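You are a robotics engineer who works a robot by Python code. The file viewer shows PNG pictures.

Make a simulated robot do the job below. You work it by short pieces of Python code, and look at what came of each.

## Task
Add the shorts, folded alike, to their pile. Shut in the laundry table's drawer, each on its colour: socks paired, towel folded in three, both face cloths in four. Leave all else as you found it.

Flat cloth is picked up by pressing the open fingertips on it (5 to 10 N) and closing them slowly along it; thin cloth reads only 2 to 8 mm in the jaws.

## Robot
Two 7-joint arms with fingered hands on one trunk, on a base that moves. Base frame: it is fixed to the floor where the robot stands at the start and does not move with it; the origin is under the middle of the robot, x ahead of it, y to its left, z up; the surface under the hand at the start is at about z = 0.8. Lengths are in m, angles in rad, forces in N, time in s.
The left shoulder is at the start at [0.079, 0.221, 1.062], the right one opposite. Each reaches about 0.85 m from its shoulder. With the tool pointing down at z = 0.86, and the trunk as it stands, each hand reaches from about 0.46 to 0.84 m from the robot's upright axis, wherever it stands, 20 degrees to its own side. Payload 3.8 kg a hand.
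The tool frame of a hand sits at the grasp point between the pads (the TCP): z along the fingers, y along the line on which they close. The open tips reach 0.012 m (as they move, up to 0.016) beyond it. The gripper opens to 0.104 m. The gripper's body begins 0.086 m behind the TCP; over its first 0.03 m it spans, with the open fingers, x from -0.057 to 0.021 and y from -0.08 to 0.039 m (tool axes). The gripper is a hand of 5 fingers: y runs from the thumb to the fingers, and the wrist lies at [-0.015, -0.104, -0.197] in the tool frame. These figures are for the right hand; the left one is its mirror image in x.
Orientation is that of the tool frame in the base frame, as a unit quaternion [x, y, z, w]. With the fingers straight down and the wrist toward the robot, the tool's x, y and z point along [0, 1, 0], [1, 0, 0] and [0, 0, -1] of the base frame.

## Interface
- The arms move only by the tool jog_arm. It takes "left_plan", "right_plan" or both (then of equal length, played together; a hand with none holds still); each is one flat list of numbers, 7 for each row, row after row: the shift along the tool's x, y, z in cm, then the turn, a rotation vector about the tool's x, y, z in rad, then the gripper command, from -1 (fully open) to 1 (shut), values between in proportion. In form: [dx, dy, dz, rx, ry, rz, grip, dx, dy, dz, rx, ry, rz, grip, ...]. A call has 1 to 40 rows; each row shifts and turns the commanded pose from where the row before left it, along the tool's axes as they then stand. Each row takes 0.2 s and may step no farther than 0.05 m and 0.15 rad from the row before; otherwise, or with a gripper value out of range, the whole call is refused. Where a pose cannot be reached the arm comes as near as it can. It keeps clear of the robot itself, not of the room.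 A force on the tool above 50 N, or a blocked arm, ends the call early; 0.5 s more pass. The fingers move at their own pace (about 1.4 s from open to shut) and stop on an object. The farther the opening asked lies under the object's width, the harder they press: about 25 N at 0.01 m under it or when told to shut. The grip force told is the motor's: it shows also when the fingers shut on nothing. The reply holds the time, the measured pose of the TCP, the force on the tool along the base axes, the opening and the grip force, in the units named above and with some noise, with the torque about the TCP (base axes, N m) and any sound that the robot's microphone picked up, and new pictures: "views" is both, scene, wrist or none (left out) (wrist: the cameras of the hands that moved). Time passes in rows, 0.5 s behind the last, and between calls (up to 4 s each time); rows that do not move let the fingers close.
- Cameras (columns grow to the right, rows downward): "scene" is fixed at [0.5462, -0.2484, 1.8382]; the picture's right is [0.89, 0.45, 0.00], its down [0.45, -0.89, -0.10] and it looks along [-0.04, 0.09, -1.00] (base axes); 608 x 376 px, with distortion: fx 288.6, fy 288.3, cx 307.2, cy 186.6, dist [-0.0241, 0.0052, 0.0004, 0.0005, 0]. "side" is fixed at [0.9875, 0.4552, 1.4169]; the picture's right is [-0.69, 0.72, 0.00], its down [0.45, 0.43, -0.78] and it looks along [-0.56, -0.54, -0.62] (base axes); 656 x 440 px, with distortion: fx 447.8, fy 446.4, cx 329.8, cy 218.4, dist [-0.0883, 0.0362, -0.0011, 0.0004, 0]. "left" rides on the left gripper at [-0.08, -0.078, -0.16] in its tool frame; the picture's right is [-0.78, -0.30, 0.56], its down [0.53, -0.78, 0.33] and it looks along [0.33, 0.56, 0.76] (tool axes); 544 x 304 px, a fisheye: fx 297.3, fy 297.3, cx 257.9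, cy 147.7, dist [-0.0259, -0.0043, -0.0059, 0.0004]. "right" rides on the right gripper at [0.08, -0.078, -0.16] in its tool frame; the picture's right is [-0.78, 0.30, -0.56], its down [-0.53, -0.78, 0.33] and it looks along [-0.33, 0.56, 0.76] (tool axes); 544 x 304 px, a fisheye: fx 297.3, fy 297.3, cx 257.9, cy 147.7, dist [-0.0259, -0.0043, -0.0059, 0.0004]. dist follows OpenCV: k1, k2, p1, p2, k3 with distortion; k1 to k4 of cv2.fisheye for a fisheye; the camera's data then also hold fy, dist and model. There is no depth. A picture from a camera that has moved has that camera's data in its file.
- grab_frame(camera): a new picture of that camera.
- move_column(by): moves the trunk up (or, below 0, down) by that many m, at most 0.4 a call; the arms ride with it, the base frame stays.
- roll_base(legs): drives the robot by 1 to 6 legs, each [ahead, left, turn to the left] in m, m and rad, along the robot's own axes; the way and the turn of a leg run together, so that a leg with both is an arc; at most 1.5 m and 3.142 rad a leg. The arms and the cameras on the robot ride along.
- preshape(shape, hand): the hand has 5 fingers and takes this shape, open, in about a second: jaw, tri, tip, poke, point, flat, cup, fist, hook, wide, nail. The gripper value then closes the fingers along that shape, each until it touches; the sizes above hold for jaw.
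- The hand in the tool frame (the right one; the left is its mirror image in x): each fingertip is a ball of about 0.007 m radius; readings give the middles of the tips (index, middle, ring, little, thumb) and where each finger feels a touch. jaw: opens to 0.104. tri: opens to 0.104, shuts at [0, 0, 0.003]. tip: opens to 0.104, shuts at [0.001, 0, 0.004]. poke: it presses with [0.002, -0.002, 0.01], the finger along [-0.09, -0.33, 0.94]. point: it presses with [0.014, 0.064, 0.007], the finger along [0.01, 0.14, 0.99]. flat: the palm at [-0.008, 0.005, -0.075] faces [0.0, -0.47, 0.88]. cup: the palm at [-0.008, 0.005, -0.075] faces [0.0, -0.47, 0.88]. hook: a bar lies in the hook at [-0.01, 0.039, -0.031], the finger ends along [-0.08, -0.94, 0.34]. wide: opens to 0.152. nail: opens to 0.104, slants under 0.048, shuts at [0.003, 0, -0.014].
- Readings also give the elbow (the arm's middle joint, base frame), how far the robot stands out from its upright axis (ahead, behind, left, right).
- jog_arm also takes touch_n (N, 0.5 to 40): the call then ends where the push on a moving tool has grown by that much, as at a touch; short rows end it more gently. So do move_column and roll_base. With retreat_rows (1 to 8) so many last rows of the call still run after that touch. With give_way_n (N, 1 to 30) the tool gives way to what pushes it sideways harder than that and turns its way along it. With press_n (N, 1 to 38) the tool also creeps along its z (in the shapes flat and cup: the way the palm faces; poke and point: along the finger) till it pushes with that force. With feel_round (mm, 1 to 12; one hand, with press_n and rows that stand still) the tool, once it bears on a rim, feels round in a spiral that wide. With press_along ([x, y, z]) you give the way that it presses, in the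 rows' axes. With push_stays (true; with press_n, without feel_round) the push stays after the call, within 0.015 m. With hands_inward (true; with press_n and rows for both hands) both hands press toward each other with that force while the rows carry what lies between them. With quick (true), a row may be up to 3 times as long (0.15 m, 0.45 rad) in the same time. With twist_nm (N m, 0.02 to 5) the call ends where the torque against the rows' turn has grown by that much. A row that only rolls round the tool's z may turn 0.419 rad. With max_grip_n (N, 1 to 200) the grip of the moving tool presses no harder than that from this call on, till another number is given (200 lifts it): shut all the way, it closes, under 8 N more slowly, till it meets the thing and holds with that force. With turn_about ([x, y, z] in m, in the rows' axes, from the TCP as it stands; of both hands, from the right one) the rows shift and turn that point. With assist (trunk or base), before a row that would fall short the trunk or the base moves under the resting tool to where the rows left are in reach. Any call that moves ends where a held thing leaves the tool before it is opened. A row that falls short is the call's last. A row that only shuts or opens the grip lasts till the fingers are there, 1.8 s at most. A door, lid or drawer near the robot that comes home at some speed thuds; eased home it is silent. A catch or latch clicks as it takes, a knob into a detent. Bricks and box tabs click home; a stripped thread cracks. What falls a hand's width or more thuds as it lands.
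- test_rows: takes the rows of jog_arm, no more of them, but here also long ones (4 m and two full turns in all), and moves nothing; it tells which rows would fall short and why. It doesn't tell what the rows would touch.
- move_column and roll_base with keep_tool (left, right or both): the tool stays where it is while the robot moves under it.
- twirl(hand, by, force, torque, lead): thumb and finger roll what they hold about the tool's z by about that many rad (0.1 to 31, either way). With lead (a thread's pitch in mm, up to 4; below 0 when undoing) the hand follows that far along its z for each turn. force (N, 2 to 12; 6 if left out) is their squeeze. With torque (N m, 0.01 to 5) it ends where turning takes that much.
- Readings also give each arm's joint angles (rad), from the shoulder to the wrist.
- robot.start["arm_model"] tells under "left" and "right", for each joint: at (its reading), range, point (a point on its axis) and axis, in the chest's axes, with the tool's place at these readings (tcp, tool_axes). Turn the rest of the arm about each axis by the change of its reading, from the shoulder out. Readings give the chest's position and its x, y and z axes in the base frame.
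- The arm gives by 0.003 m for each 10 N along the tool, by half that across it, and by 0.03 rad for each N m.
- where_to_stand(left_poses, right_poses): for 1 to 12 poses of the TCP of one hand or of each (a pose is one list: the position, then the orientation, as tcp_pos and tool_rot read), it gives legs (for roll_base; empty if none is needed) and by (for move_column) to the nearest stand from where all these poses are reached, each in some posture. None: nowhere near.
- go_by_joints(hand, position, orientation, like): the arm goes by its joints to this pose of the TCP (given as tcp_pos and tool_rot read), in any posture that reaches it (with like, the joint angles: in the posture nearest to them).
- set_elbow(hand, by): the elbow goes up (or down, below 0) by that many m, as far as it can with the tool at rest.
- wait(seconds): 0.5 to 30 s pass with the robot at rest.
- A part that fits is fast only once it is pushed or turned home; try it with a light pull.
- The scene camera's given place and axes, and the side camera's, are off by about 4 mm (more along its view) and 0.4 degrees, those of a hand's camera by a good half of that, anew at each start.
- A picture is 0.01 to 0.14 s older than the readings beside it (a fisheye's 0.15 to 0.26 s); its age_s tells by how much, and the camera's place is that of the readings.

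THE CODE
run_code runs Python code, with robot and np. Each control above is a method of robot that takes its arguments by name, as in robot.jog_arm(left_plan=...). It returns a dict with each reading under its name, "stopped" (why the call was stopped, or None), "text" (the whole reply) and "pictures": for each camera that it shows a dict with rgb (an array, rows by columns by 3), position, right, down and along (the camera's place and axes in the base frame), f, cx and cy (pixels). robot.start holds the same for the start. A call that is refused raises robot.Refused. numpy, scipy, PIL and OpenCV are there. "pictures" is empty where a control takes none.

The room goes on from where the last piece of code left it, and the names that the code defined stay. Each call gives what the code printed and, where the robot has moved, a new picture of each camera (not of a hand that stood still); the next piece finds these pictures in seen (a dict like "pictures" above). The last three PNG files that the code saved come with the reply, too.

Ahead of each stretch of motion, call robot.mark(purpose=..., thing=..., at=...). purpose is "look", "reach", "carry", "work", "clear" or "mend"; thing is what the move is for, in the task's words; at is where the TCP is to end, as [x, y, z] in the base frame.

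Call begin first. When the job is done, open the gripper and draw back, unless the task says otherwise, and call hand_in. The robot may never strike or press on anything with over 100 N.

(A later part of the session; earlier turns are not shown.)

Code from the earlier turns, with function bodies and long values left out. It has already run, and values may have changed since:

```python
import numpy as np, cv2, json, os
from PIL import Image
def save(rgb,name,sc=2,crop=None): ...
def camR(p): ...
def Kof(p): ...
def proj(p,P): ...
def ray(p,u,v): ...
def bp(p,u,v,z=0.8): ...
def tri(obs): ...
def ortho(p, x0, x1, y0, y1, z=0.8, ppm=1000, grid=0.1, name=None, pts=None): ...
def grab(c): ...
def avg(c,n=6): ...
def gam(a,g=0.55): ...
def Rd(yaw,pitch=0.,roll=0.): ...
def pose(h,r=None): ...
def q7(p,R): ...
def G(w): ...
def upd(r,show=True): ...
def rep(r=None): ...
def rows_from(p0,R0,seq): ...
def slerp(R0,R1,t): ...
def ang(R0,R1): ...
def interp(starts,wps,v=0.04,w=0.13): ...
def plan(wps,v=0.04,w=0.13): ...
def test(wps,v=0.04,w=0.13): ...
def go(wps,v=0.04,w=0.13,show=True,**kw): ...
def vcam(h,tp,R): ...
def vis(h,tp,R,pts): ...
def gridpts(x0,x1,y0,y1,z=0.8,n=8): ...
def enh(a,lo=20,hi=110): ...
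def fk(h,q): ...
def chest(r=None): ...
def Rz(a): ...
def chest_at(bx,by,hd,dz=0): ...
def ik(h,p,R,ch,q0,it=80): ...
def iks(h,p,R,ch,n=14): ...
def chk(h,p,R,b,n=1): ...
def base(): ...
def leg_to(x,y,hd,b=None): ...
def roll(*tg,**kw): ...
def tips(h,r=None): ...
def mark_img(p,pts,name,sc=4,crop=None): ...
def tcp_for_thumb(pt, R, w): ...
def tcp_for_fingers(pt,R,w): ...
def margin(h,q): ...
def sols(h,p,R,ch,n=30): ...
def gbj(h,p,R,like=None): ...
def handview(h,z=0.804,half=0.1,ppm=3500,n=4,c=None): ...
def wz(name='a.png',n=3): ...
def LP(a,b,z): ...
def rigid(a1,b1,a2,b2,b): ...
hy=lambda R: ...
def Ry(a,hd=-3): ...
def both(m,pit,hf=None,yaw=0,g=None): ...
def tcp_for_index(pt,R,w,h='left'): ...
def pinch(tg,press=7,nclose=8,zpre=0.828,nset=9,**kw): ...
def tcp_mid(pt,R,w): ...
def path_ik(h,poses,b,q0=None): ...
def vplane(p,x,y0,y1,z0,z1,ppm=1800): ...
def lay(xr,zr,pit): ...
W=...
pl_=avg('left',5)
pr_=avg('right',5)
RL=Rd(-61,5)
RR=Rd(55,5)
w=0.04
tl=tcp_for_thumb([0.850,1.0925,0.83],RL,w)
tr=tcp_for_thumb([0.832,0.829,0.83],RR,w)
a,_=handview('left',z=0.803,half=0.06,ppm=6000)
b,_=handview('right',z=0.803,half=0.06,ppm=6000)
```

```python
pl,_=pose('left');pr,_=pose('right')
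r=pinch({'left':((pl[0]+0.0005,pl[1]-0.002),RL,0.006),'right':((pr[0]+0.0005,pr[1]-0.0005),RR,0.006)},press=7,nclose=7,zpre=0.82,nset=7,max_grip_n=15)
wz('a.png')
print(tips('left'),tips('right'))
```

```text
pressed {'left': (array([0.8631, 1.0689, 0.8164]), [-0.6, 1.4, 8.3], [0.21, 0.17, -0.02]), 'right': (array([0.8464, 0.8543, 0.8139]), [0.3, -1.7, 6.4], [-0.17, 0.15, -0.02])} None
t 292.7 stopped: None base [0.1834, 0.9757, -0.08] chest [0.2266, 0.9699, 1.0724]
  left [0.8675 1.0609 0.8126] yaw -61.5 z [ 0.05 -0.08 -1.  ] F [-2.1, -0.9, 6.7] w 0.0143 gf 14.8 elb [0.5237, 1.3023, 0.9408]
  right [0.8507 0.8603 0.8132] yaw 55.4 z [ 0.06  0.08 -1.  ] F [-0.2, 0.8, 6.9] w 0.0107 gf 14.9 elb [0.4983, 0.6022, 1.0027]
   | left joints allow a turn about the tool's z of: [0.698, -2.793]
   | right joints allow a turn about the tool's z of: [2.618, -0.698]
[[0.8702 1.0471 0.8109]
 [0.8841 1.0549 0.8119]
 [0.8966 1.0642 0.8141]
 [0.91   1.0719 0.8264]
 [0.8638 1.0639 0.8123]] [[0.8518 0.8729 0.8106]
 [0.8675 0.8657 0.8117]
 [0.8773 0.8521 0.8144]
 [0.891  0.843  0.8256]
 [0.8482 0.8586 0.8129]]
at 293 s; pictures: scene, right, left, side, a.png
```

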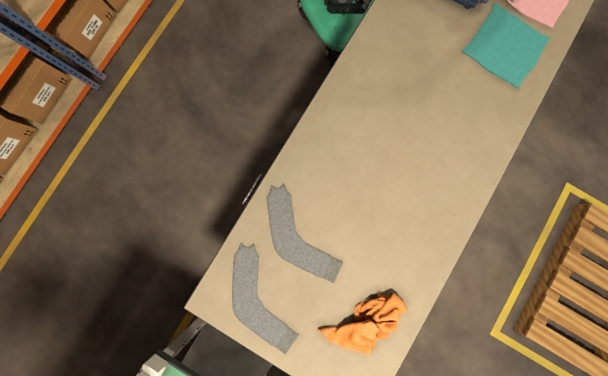

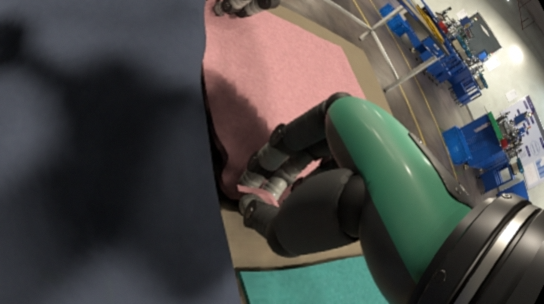

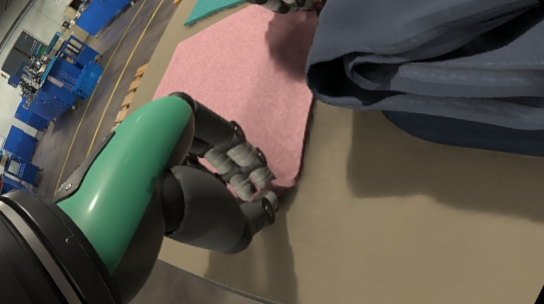

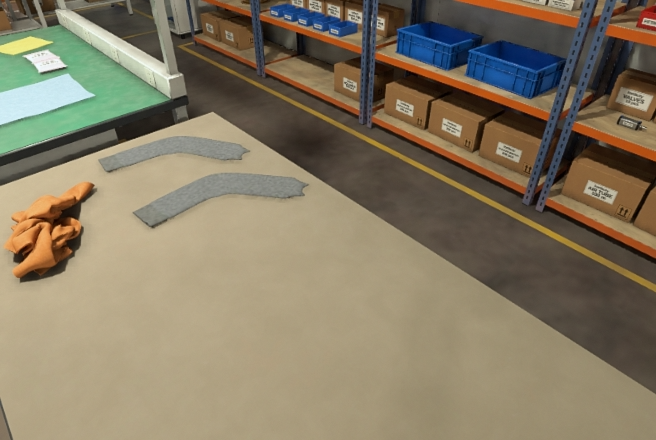

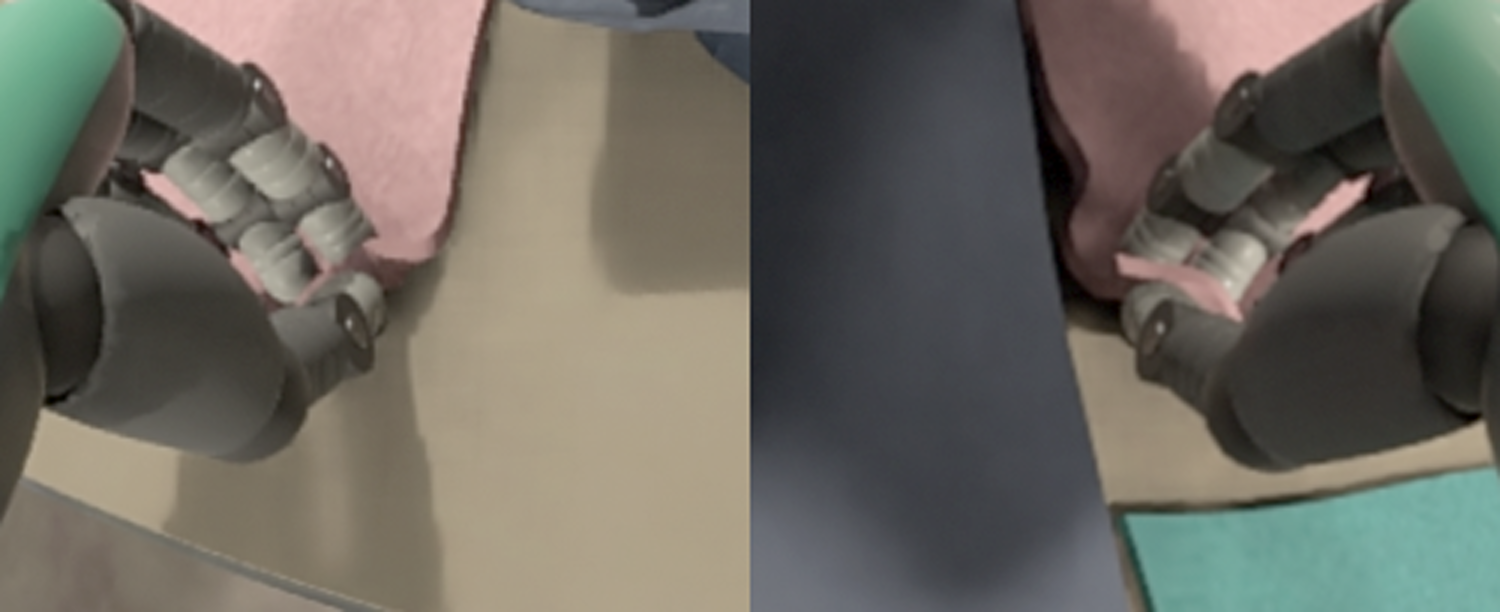

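```python
pl,_=pose('left');pr,_=pose('right')
PK=dict(L=pl.copy(),R=pr.copy(),cl=np.array([0.841,1.084]),cr=np.array([0.825,0.838]))
mid0=(pl+pr)/2; half=(pl-pr)/2; half[2]=0; print(mid0,half)
robot.mark(purpose='carry',thing='pink face cloth to a free place for folding',at=[0.55,0.42,1.05])
W=[{**both(mid0+[0.002,0,0.015],0,g=1),'n':2},{**both(mid0+[0.012,0,0.06],0,g=1),'n':3}]
r=go(W)
wz('a.png')
```

```text
[0.8591 0.9606 0.8129] [0.0084 0.1003 0.    ]
t 294.9 stopped: None base [0.1835, 0.9757, -0.08] chest [0.2267, 0.9717, 1.073]
  left [0.8803 1.0614 0.8681] yaw -60.5 z [ 0.03 -0.07 -1.  ] F [0.1, -0.4, 0.2] w 0.0074 gf 15.1 elb [0.5415, 1.2924, 0.9705]
  right [0.8634 0.8579 0.87  ] yaw 54.9 z [ 0.04  0.07 -1.  ] F [0.4, 0.1, 0.0] w 0.0065 gf 15.4 elb [0.5051, 0.6171, 1.0268]
   | left joints allow a turn about the tool's z of: [0.524, -2.618]
   | right joints allow a turn about the tool's z of: [2.443, -0.524]
at 296 s; pictures: scene, right, left, side, a.png
```

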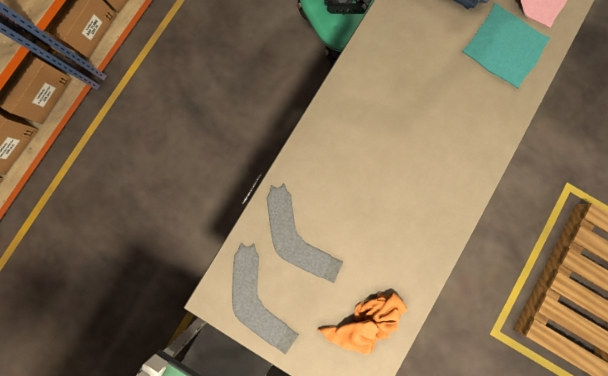

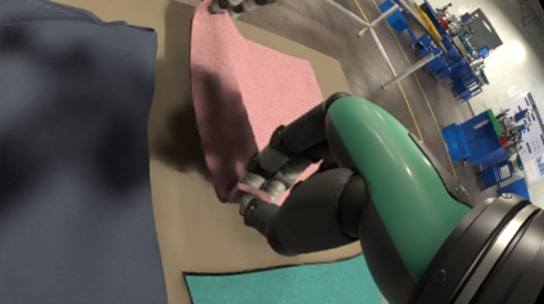

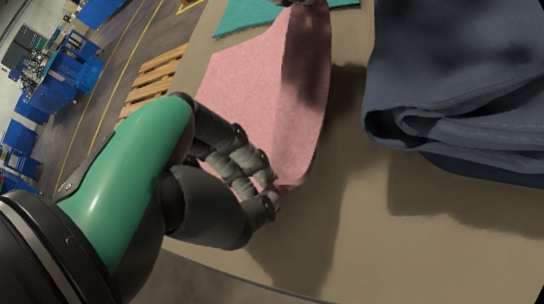

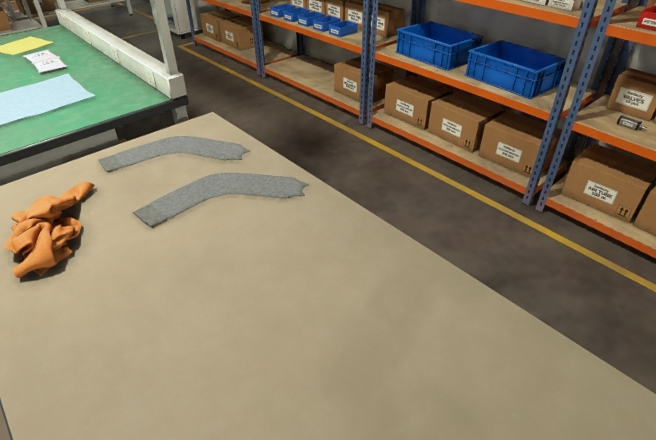

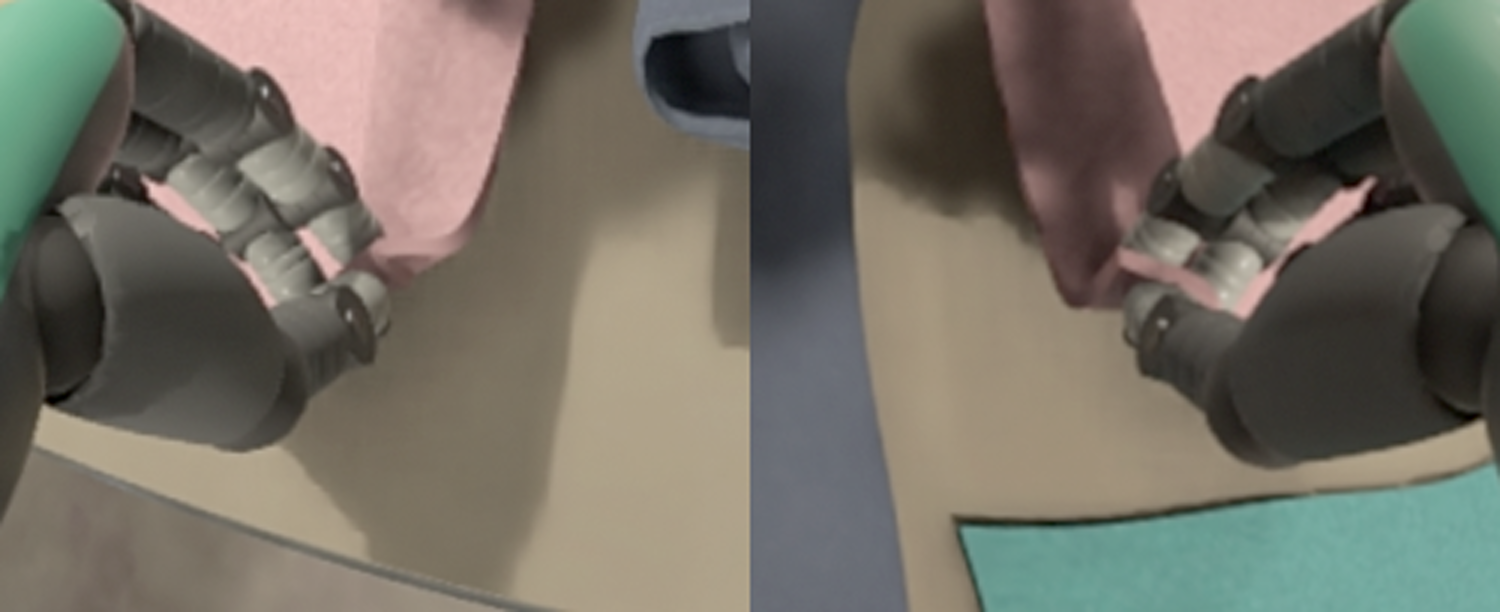

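```python
W=[{**both([0.875,0.96,0.98],6,g=1),'n':4},{**both([0.83,0.96,1.09],16,g=1),'n':4},{**both([0.735,0.945,1.115],18,g=1),'n':4}]
test(W)
r=go(W)
if not r['stopped']:
    r=roll((-0.105,0.275,-4.0))
ps=avg('side',3);pc=avg('scene',3);pl_=avg('left',3);pr_=avg('right',3)
save(ps['rgb'],'a.png',3,(360,150,656,440));save(pc['rgb'],'b.png',5,(300,0,460,140))
```

```text
every row is in reach
left fingertips at the last pose, as now bent (base frame): [[0.744, 1.032, 1.111], [0.757, 1.042, 1.116], [0.768, 1.054, 1.122], [0.778, 1.06, 1.138], [0.74, 1.048, 1.111]]
right fingertips at the last pose, as now bent (base frame): [[0.729, 0.859, 1.11], [0.741, 0.848, 1.115], [0.75, 0.836, 1.121], [0.759, 0.828, 1.137], [0.724, 0.845, 1.111]]
t 299.1 stopped: None base [0.1835, 0.9757, -0.08] chest [0.2268, 0.9717, 1.073]
  left [0.7437 1.0461 1.1131] yaw -63.9 z [ 0.34 -0.09 -0.93] F [0.6, 0.3, 0.2] w 0.0066 gf 15.5 elb [0.5249, 1.3539, 1.0352]
  right [0.726  0.8466 1.1108] yaw 57.7 z [ 0.36  0.05 -0.93] F [-0.5, 0.4, -0.1] w 0.0064 gf 15.4 elb [0.4283, 0.5229, 1.1128]
   | left joints allow a turn about the tool's z of: [2.618, -3.491]
   | right joints allow a turn about the tool's z of: [3.491, -2.618]
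t 304.3 stopped: None base [-0.1019, 0.2845, -0.089] chest [-0.0624, 0.2812, 1.0725]
  left [0.4565 0.3495 1.1139] yaw -64.9 z [ 0.34 -0.09 -0.93] F [1.1, 0.7, 0.2] w 0.0066 gf 15.0 elb [0.2401, 0.6597, 1.0365]
  right [0.4354 0.1498 1.1113] yaw 56.9 z [ 0.35  0.05 -0.93] F [0.7, -0.6, -0.7] w 0.0064 gf 15.3 elb [0.1357, -0.1713, 1.1153]
at 306 s; pictures: scene, right, left, side, a.png, b.png
```

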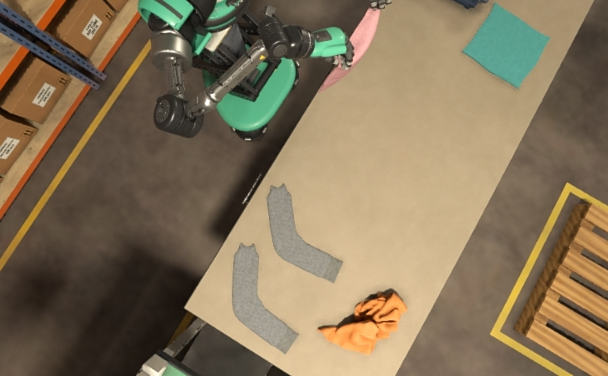

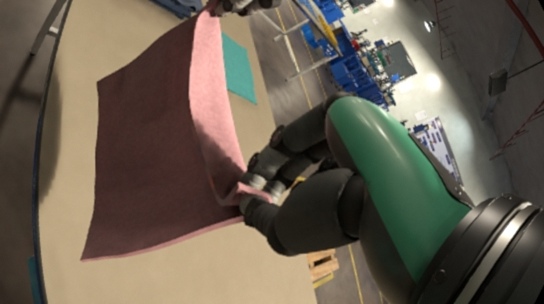

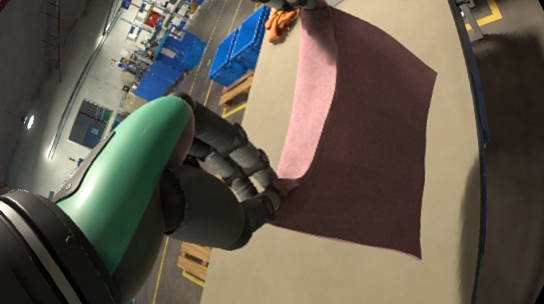

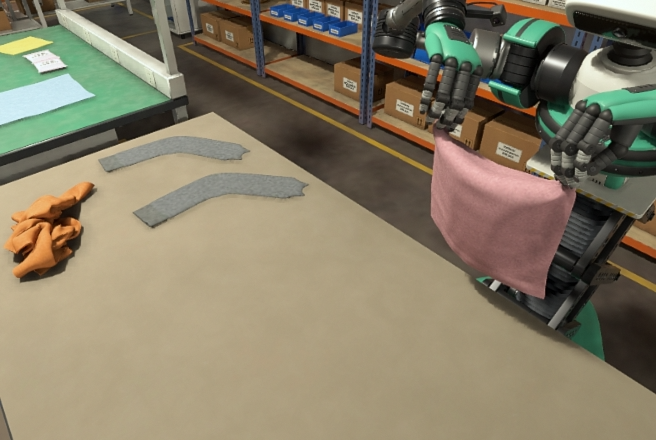

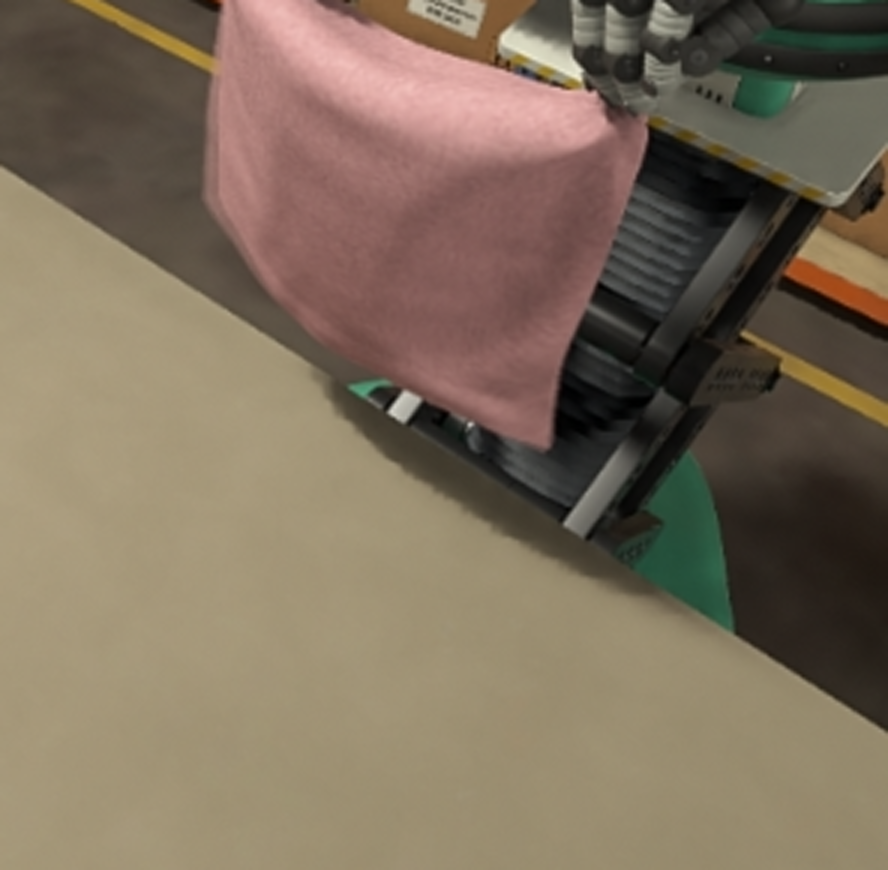

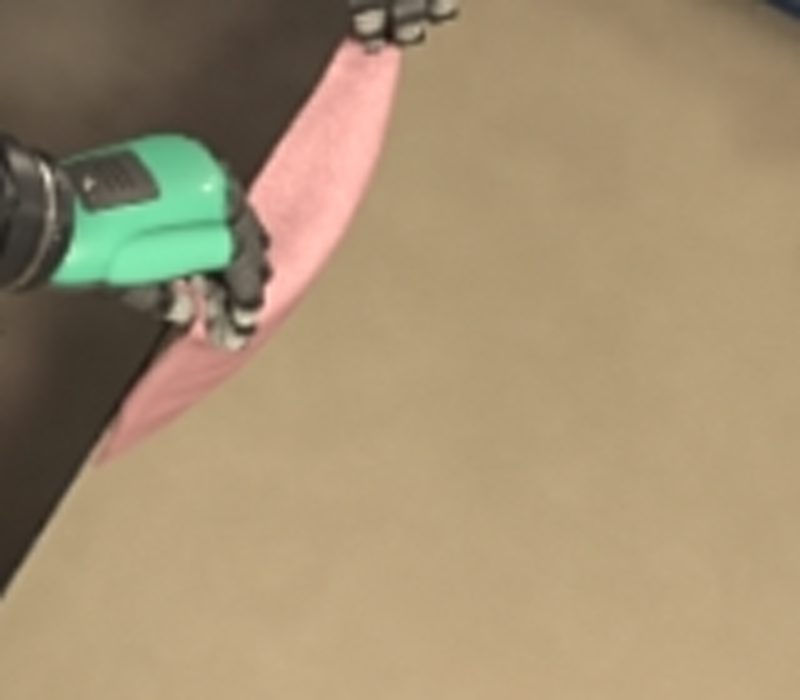

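```python
def cmask(rgb,col):
    a=rgb.astype(float)+1;R_,G_,B_=a[...,0],a[...,1],a[...,2]
    if col=='pink': return (R_/G_>1.2)&(B_/G_>0.88)&(B_/G_<1.2)
    if col=='teal': return (G_/R_>1.3)&(B_/G_>0.78)&(B_/G_<1.05)
    if col=='orange': return (R_/G_>1.45)&(B_/G_<0.75)
ps=avg('side',2);pc=avg('scene',2);pl_=avg('left',2);pr_=avg('right',2)
save(gam(np.hstack([pl_['rgb'],pr_['rgb']]),0.7),'b.png',1.6)
print('L',tri([(pl_,421,259),(pr_,97.5,82)]),'R',tri([(pl_,436.5,74),(pr_,82,260)]))
```

```text
L (array([0.4367, 0.3679, 0.9036]), array([0.0003, 0.0003])) R (array([0.3962, 0.1358, 0.9064]), array([0.0003, 0.0003]))
at 306 s; pictures: b.png
```

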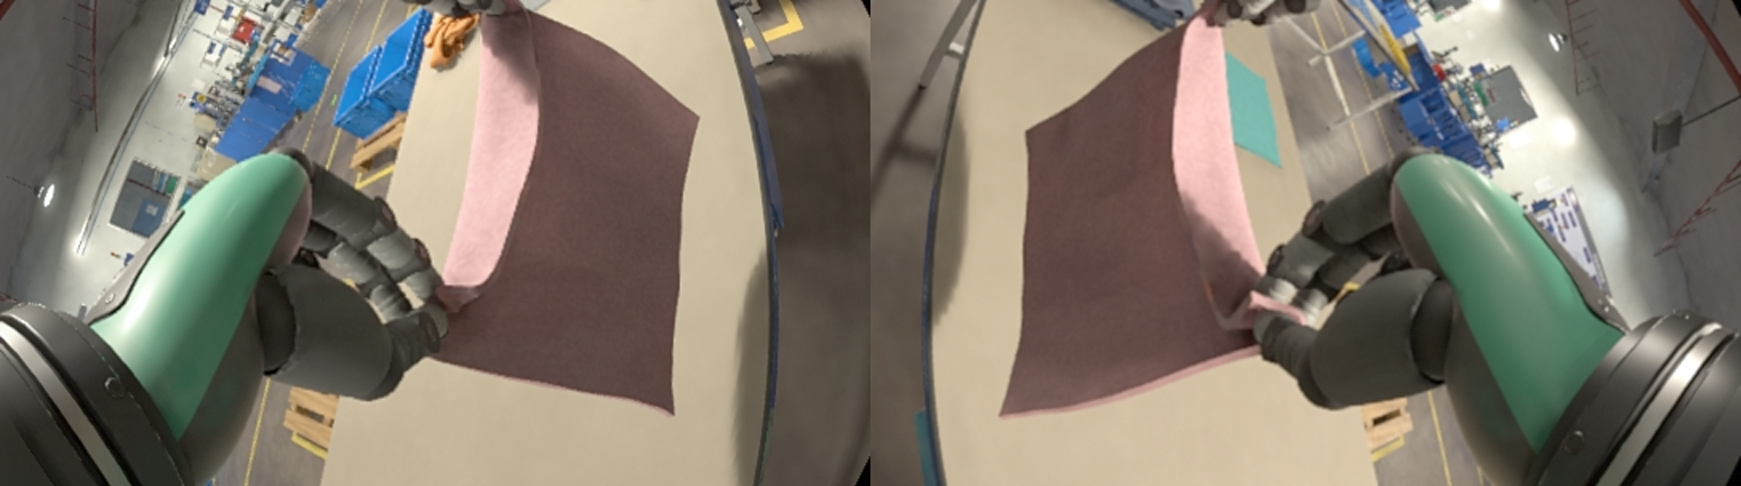

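```python
pl,_=pose('left');pr,_=pose('right');m0=(pl+pr)/2
u=np.array([0.9976,-0.0698,0]);n_p=np.array([0.0698,0.9976,0])
half=n_p*0.108
def at(xr,z,pit,g=1,lat=0):
    q=m0+u*xr+n_p*lat;q[2]=z;d=both(q,pit,g=g);return d
robot.mark(purpose='work',thing='pink face cloth: first fold',at=[0.47,0.355,0.83])
pts=[(0.0,1.03,12,3),(0.035,0.99,8,2),(0.085,0.95,4,2),(0.135,0.91,0,3)]
r=go([{**at(*q[:3]),'n':q[3]} for q in pts])
ps=avg('side',3);pc=avg('scene',3);pl_=avg('left',3);pr_=avg('right',3)
a=ortho(pl_,0.36,0.66,0.08,0.42,z=0.803,ppm=2400,grid=0.02);b=ortho(pr_,0.36,0.66,0.08,0.42,z=0.803,ppm=2400,grid=0.02)
Image.fromarray(gam(np.hstack([a,b]),0.8)).save('a.png')
ortho(pc,0.36,0.70,0.05,0.45,z=0.803,ppm=2000,grid=0.02,name='b.png')
```

```text
t 308.3 stopped: None base [-0.1018, 0.2846, -0.089] chest [-0.0609, 0.2819, 1.0728]
  left [0.5884 0.35   0.9113] yaw -61.2 z [ 0.04 -0.07 -1.  ] F [0.2, -2.0, -0.4] w 0.0066 gf 14.8 elb [0.2629, 0.5963, 0.9871]
  right [0.5764 0.1333 0.9092] yaw 55.2 z [ 0.05  0.07 -1.  ] F [0.1, 2.0, -0.8] w 0.0064 gf 15.3 elb [0.2131, -0.0867, 1.0466]
   | left joints allow a turn about the tool's z of: [0.698, -2.618]
   | right joints allow a turn about the tool's z of: [2.443, -0.524]
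at 308 s; pictures: scene, right, left, side, a.png, b.png
```

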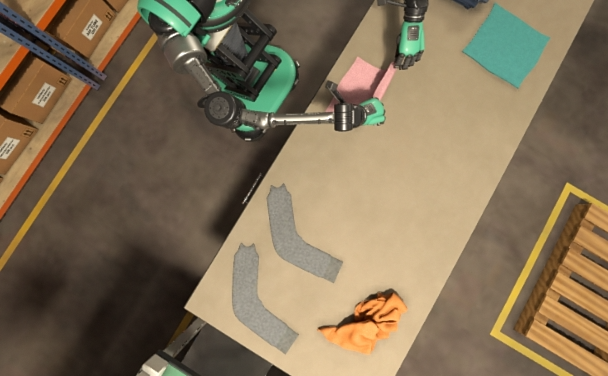

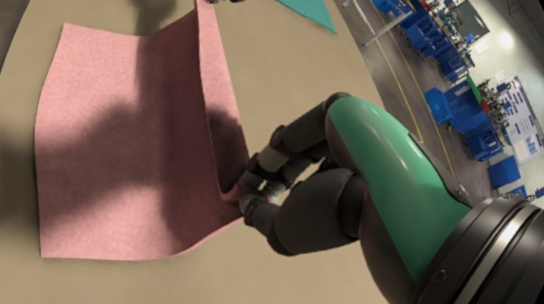

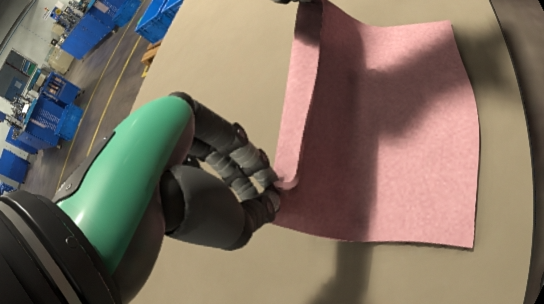

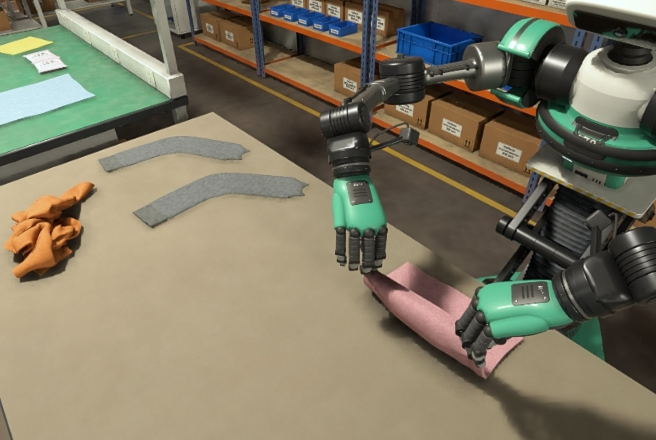

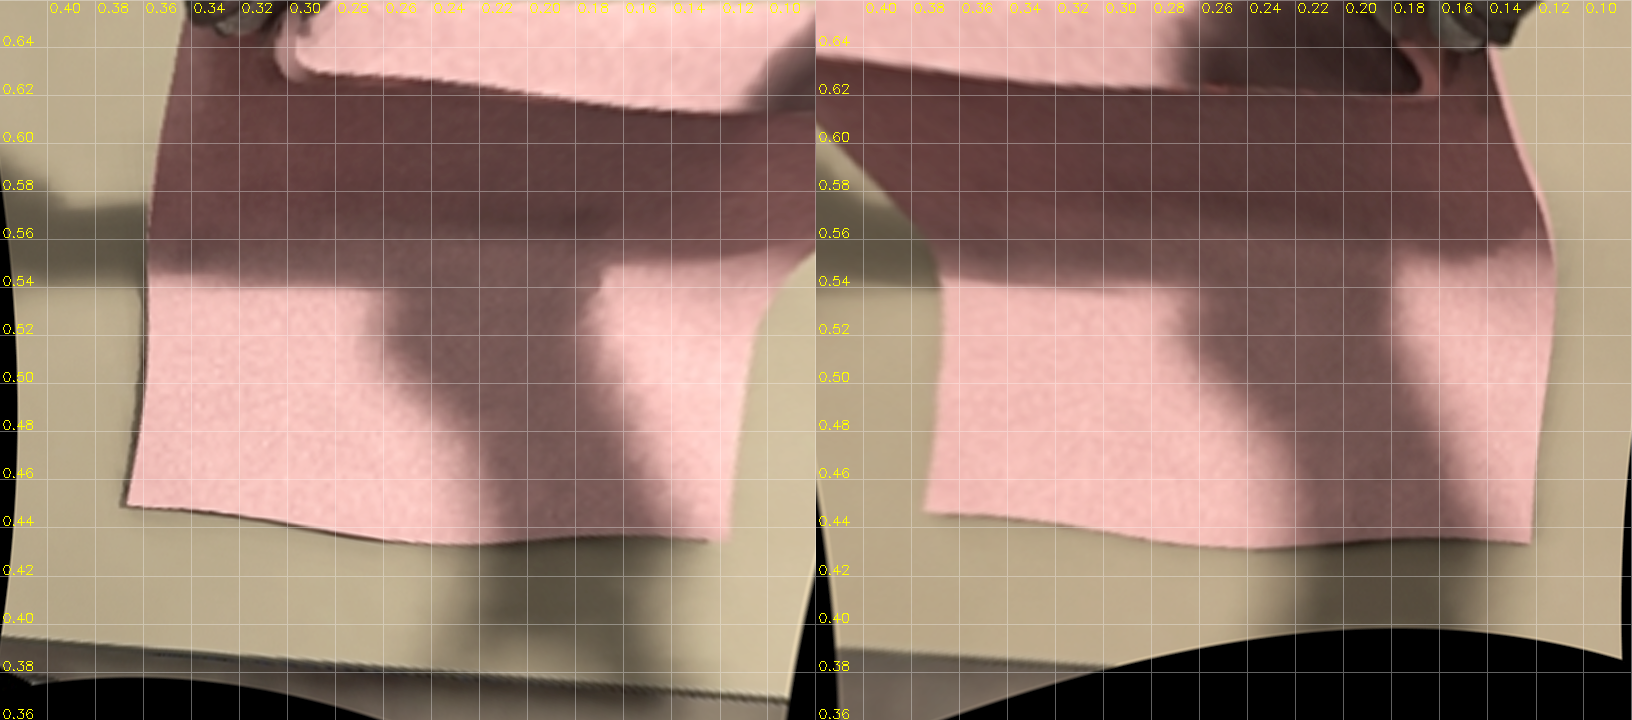

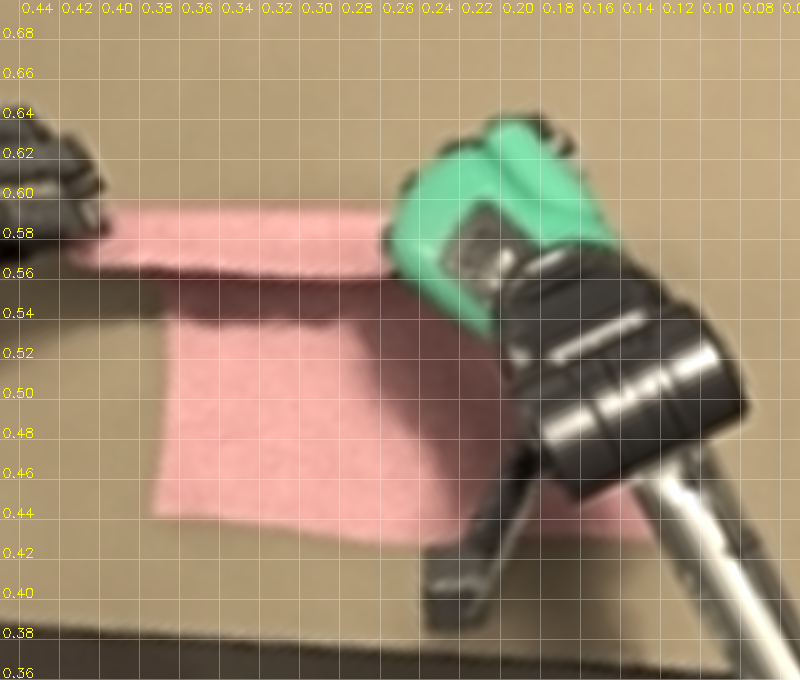

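```python
EL=np.array([0.469,0.351,0.823]);ER=np.array([0.454,0.137,0.823])
def two(dx,z,g=1): return {'left':(np.array([*(EL+u*dx)[:2],z]),RL,g),'right':(np.array([*(ER+u*dx)[:2],z]),RR,g)}
r=go([{**two(0.085,0.895),'n':2},{**two(0.045,0.872),'n':2},{**two(0.015,0.843),'n':2},{**two(0.0,0.823),'n':2}])
ps=avg('side',3);pc=avg('scene',3);pl_=avg('left',3);pr_=avg('right',3)
a=ortho(pl_,0.38,0.62,0.08,0.42,z=0.806,ppm=2400,grid=0.02);b=ortho(pr_,0.38,0.62,0.08,0.42,z=0.806,ppm=2400,grid=0.02)
Image.fromarray(gam(np.hstack([a,b]),0.8)).save('a.png')
ortho(pc,0.36,0.70,0.05,0.45,z=0.806,ppm=2000,grid=0.02,name='b.png')
```

```text
t 311.1 stopped: None base [-0.1018, 0.2846, -0.089] chest [-0.0609, 0.2817, 1.0707]
  left [0.4703 0.3512 0.822 ] yaw -60.9 z [ 0.04 -0.08 -1.  ] F [-0.4, -1.0, 0.0] w 0.0067 gf 15.4 elb [0.1852, 0.6791, 0.925]
  right [0.4513 0.1371 0.8223] yaw 55.0 z [ 0.05  0.07 -1.  ] F [0.0, 0.4, 0.7] w 0.0064 gf 14.7 elb [0.1337, -0.1723, 1.0137]
   | left joints allow a turn about the tool's z of: [2.793, -1.745]
   | right joints allow a turn about the tool's z of: [3.142, -2.618]
at 311 s; pictures: scene, right, left, side, a.png, b.png
```

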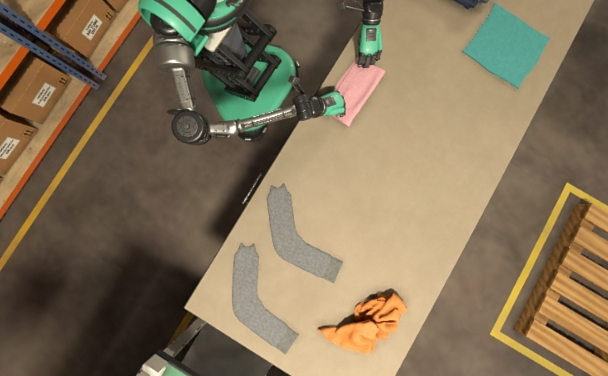

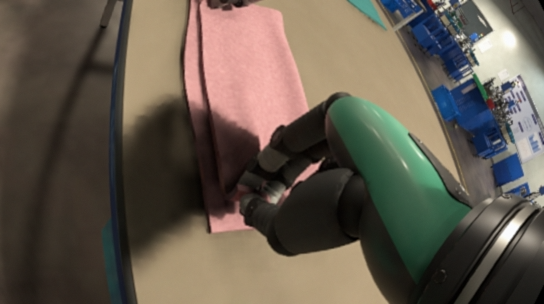

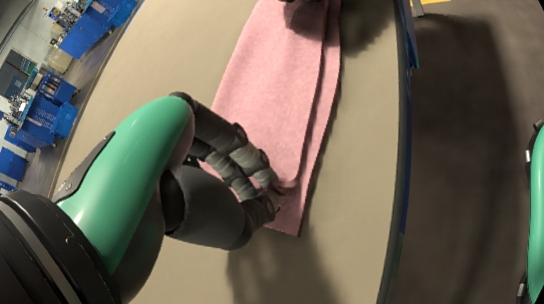

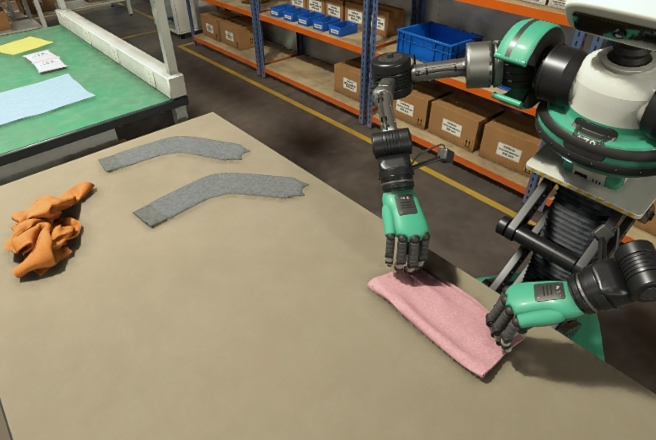

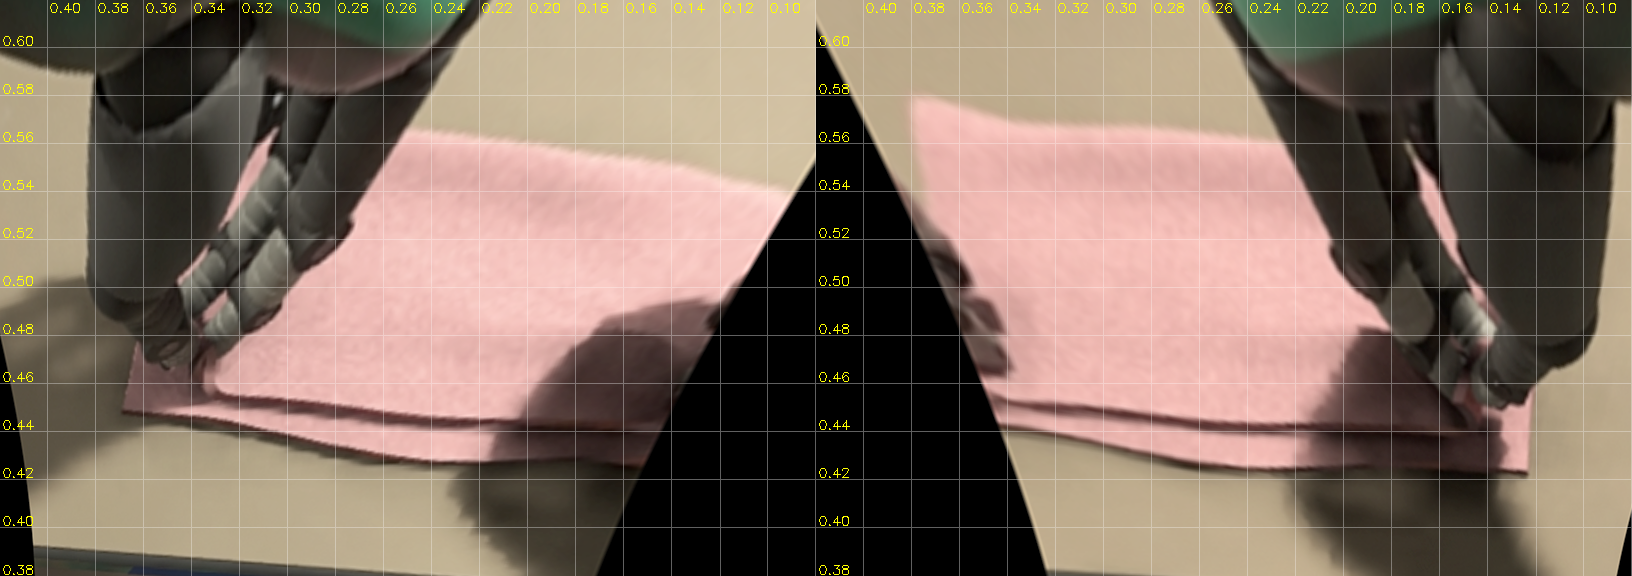

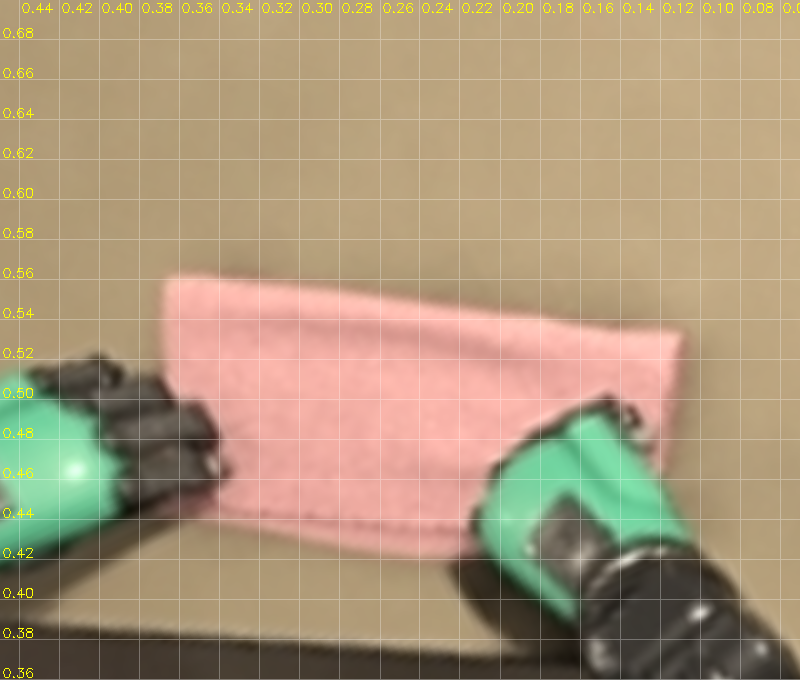

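```python
EL=EL-u*0.007;ER=ER-u*0.011
g=G(0.04)
W=[{**two(0,0.821),'n':2}]
r=go(W,show=False)
robot.mark(purpose='clear',thing='pink face cloth',at=list(map(float,EL+[0,0.015,0.045])))
pl,_=pose('left');pr,_=pose('right')
W=[{'left':(pl-hy(RL)*0.013+[0,0,0.002],RL,g),'right':(pr-hy(RR)*0.013+[0,0,0.002],RR,g),'n':4},
   {'left':(pl-hy(RL)*0.016+[0,0,0.045],RL,g),'right':(pr-hy(RR)*0.016+[0,0,0.045],RR,g),'n':3}]
r=go(W)
ps=avg('side',3);pc=avg('scene',3);pl_=avg('left',3);pr_=avg('right',3)
a=ortho(pl_,0.38,0.62,0.08,0.42,z=0.808,ppm=2400,grid=0.02);b=ortho(pr_,0.38,0.62,0.08,0.42,z=0.808,ppm=2400,grid=0.02)
Image.fromarray(gam(np.hstack([a,b]),0.8)).save('a.png')
ortho(pc,0.36,0.70,0.05,0.45,z=0.808,ppm=2000,grid=0.02,name='b.png')
```

```text
t 313.7 stopped: None base [-0.1018, 0.2846, -0.089] chest [-0.0613, 0.2817, 1.0712]
  left [0.4541 0.3622 0.8654] yaw -61.0 z [ 0.05 -0.07 -1.  ] F [-0.1, -0.4, -0.5] w 0.0389 gf 0.1 elb [0.1867, 0.6881, 0.9399]
  right [0.4326 0.1269 0.8662] yaw 54.8 z [ 0.06  0.07 -1.  ] F [0.8, -0.2, -0.1] w 0.0403 gf 0.0 elb [0.1157, -0.1872, 1.0324]
   | left joints allow a turn about the tool's z of: [2.793, -2.967]
   | right joints allow a turn about the tool's z of: [3.142, -2.793]
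at 314 s; pictures: scene, right, left, side, a.png, b.png
```

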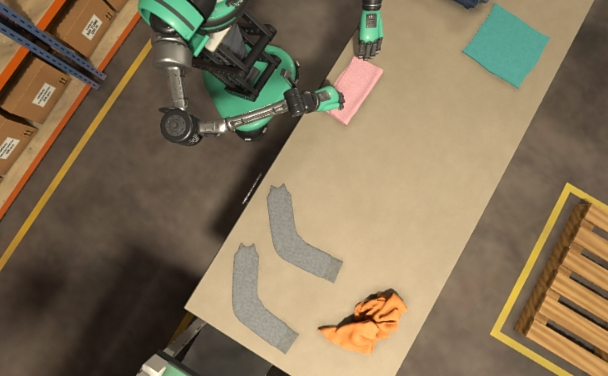

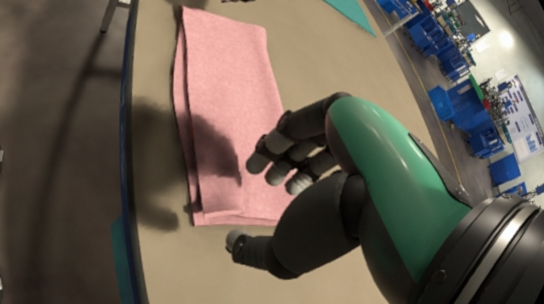

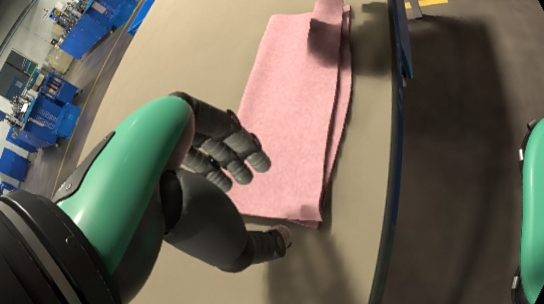

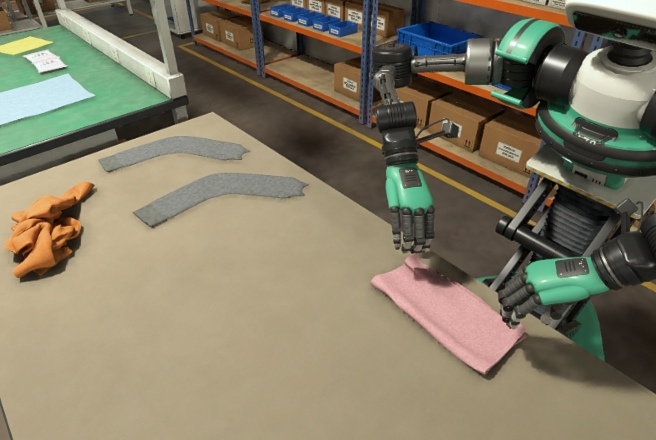

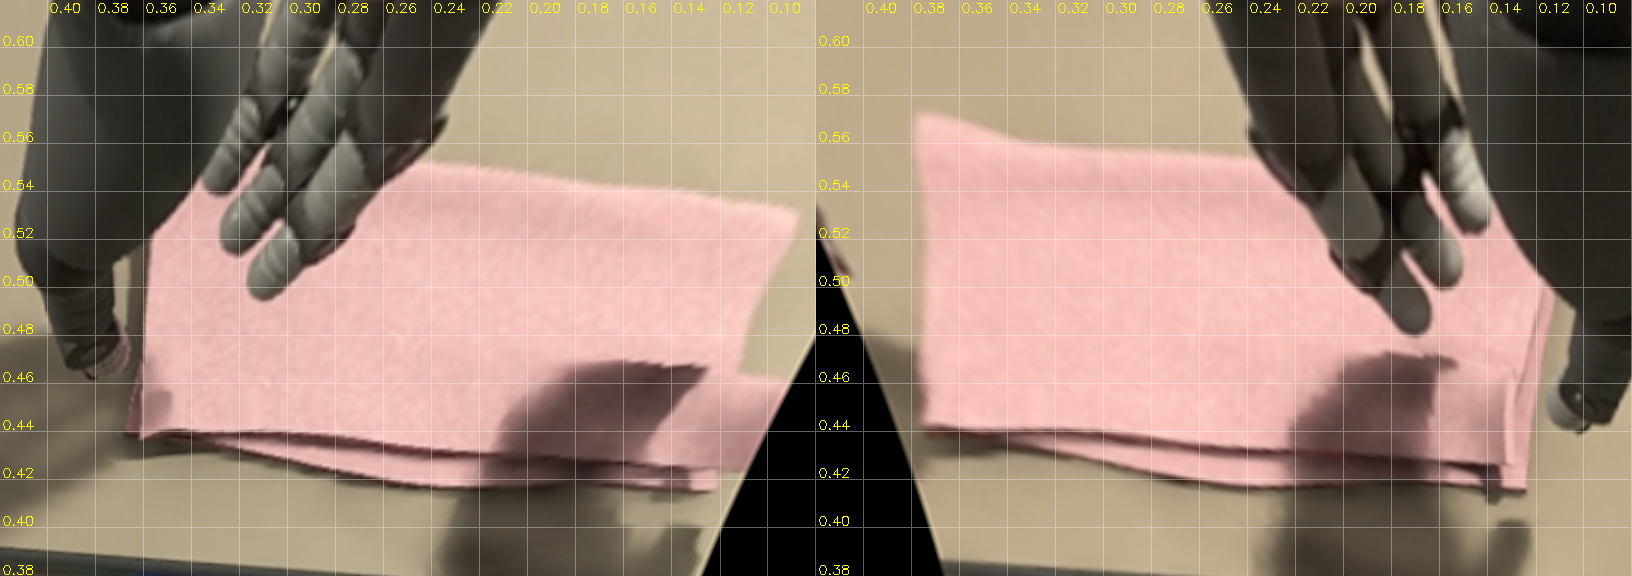

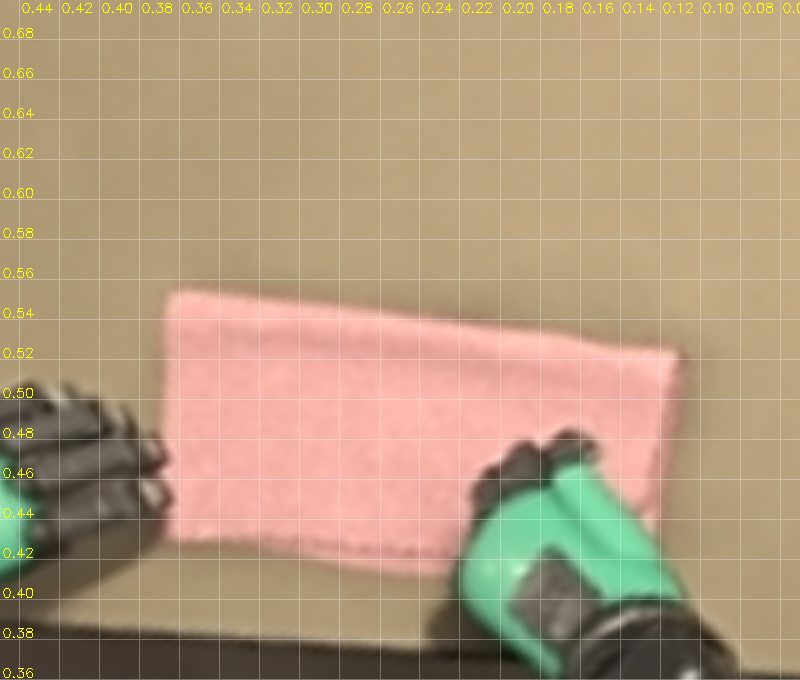

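```python
ps=avg('side',4);pl_=avg('left',4);pr_=avg('right',4)
save(ps['rgb'],'a.png',6,(360,220,540,390));save(gam(pr_['rgb'],0.8),'b.png',6,(160,130,320,270));save(gam(pl_['rgb'],0.8),'c.png',6,(230,0,380,100))
```

```text
at 314 s; pictures: a.png, b.png, c.png
```

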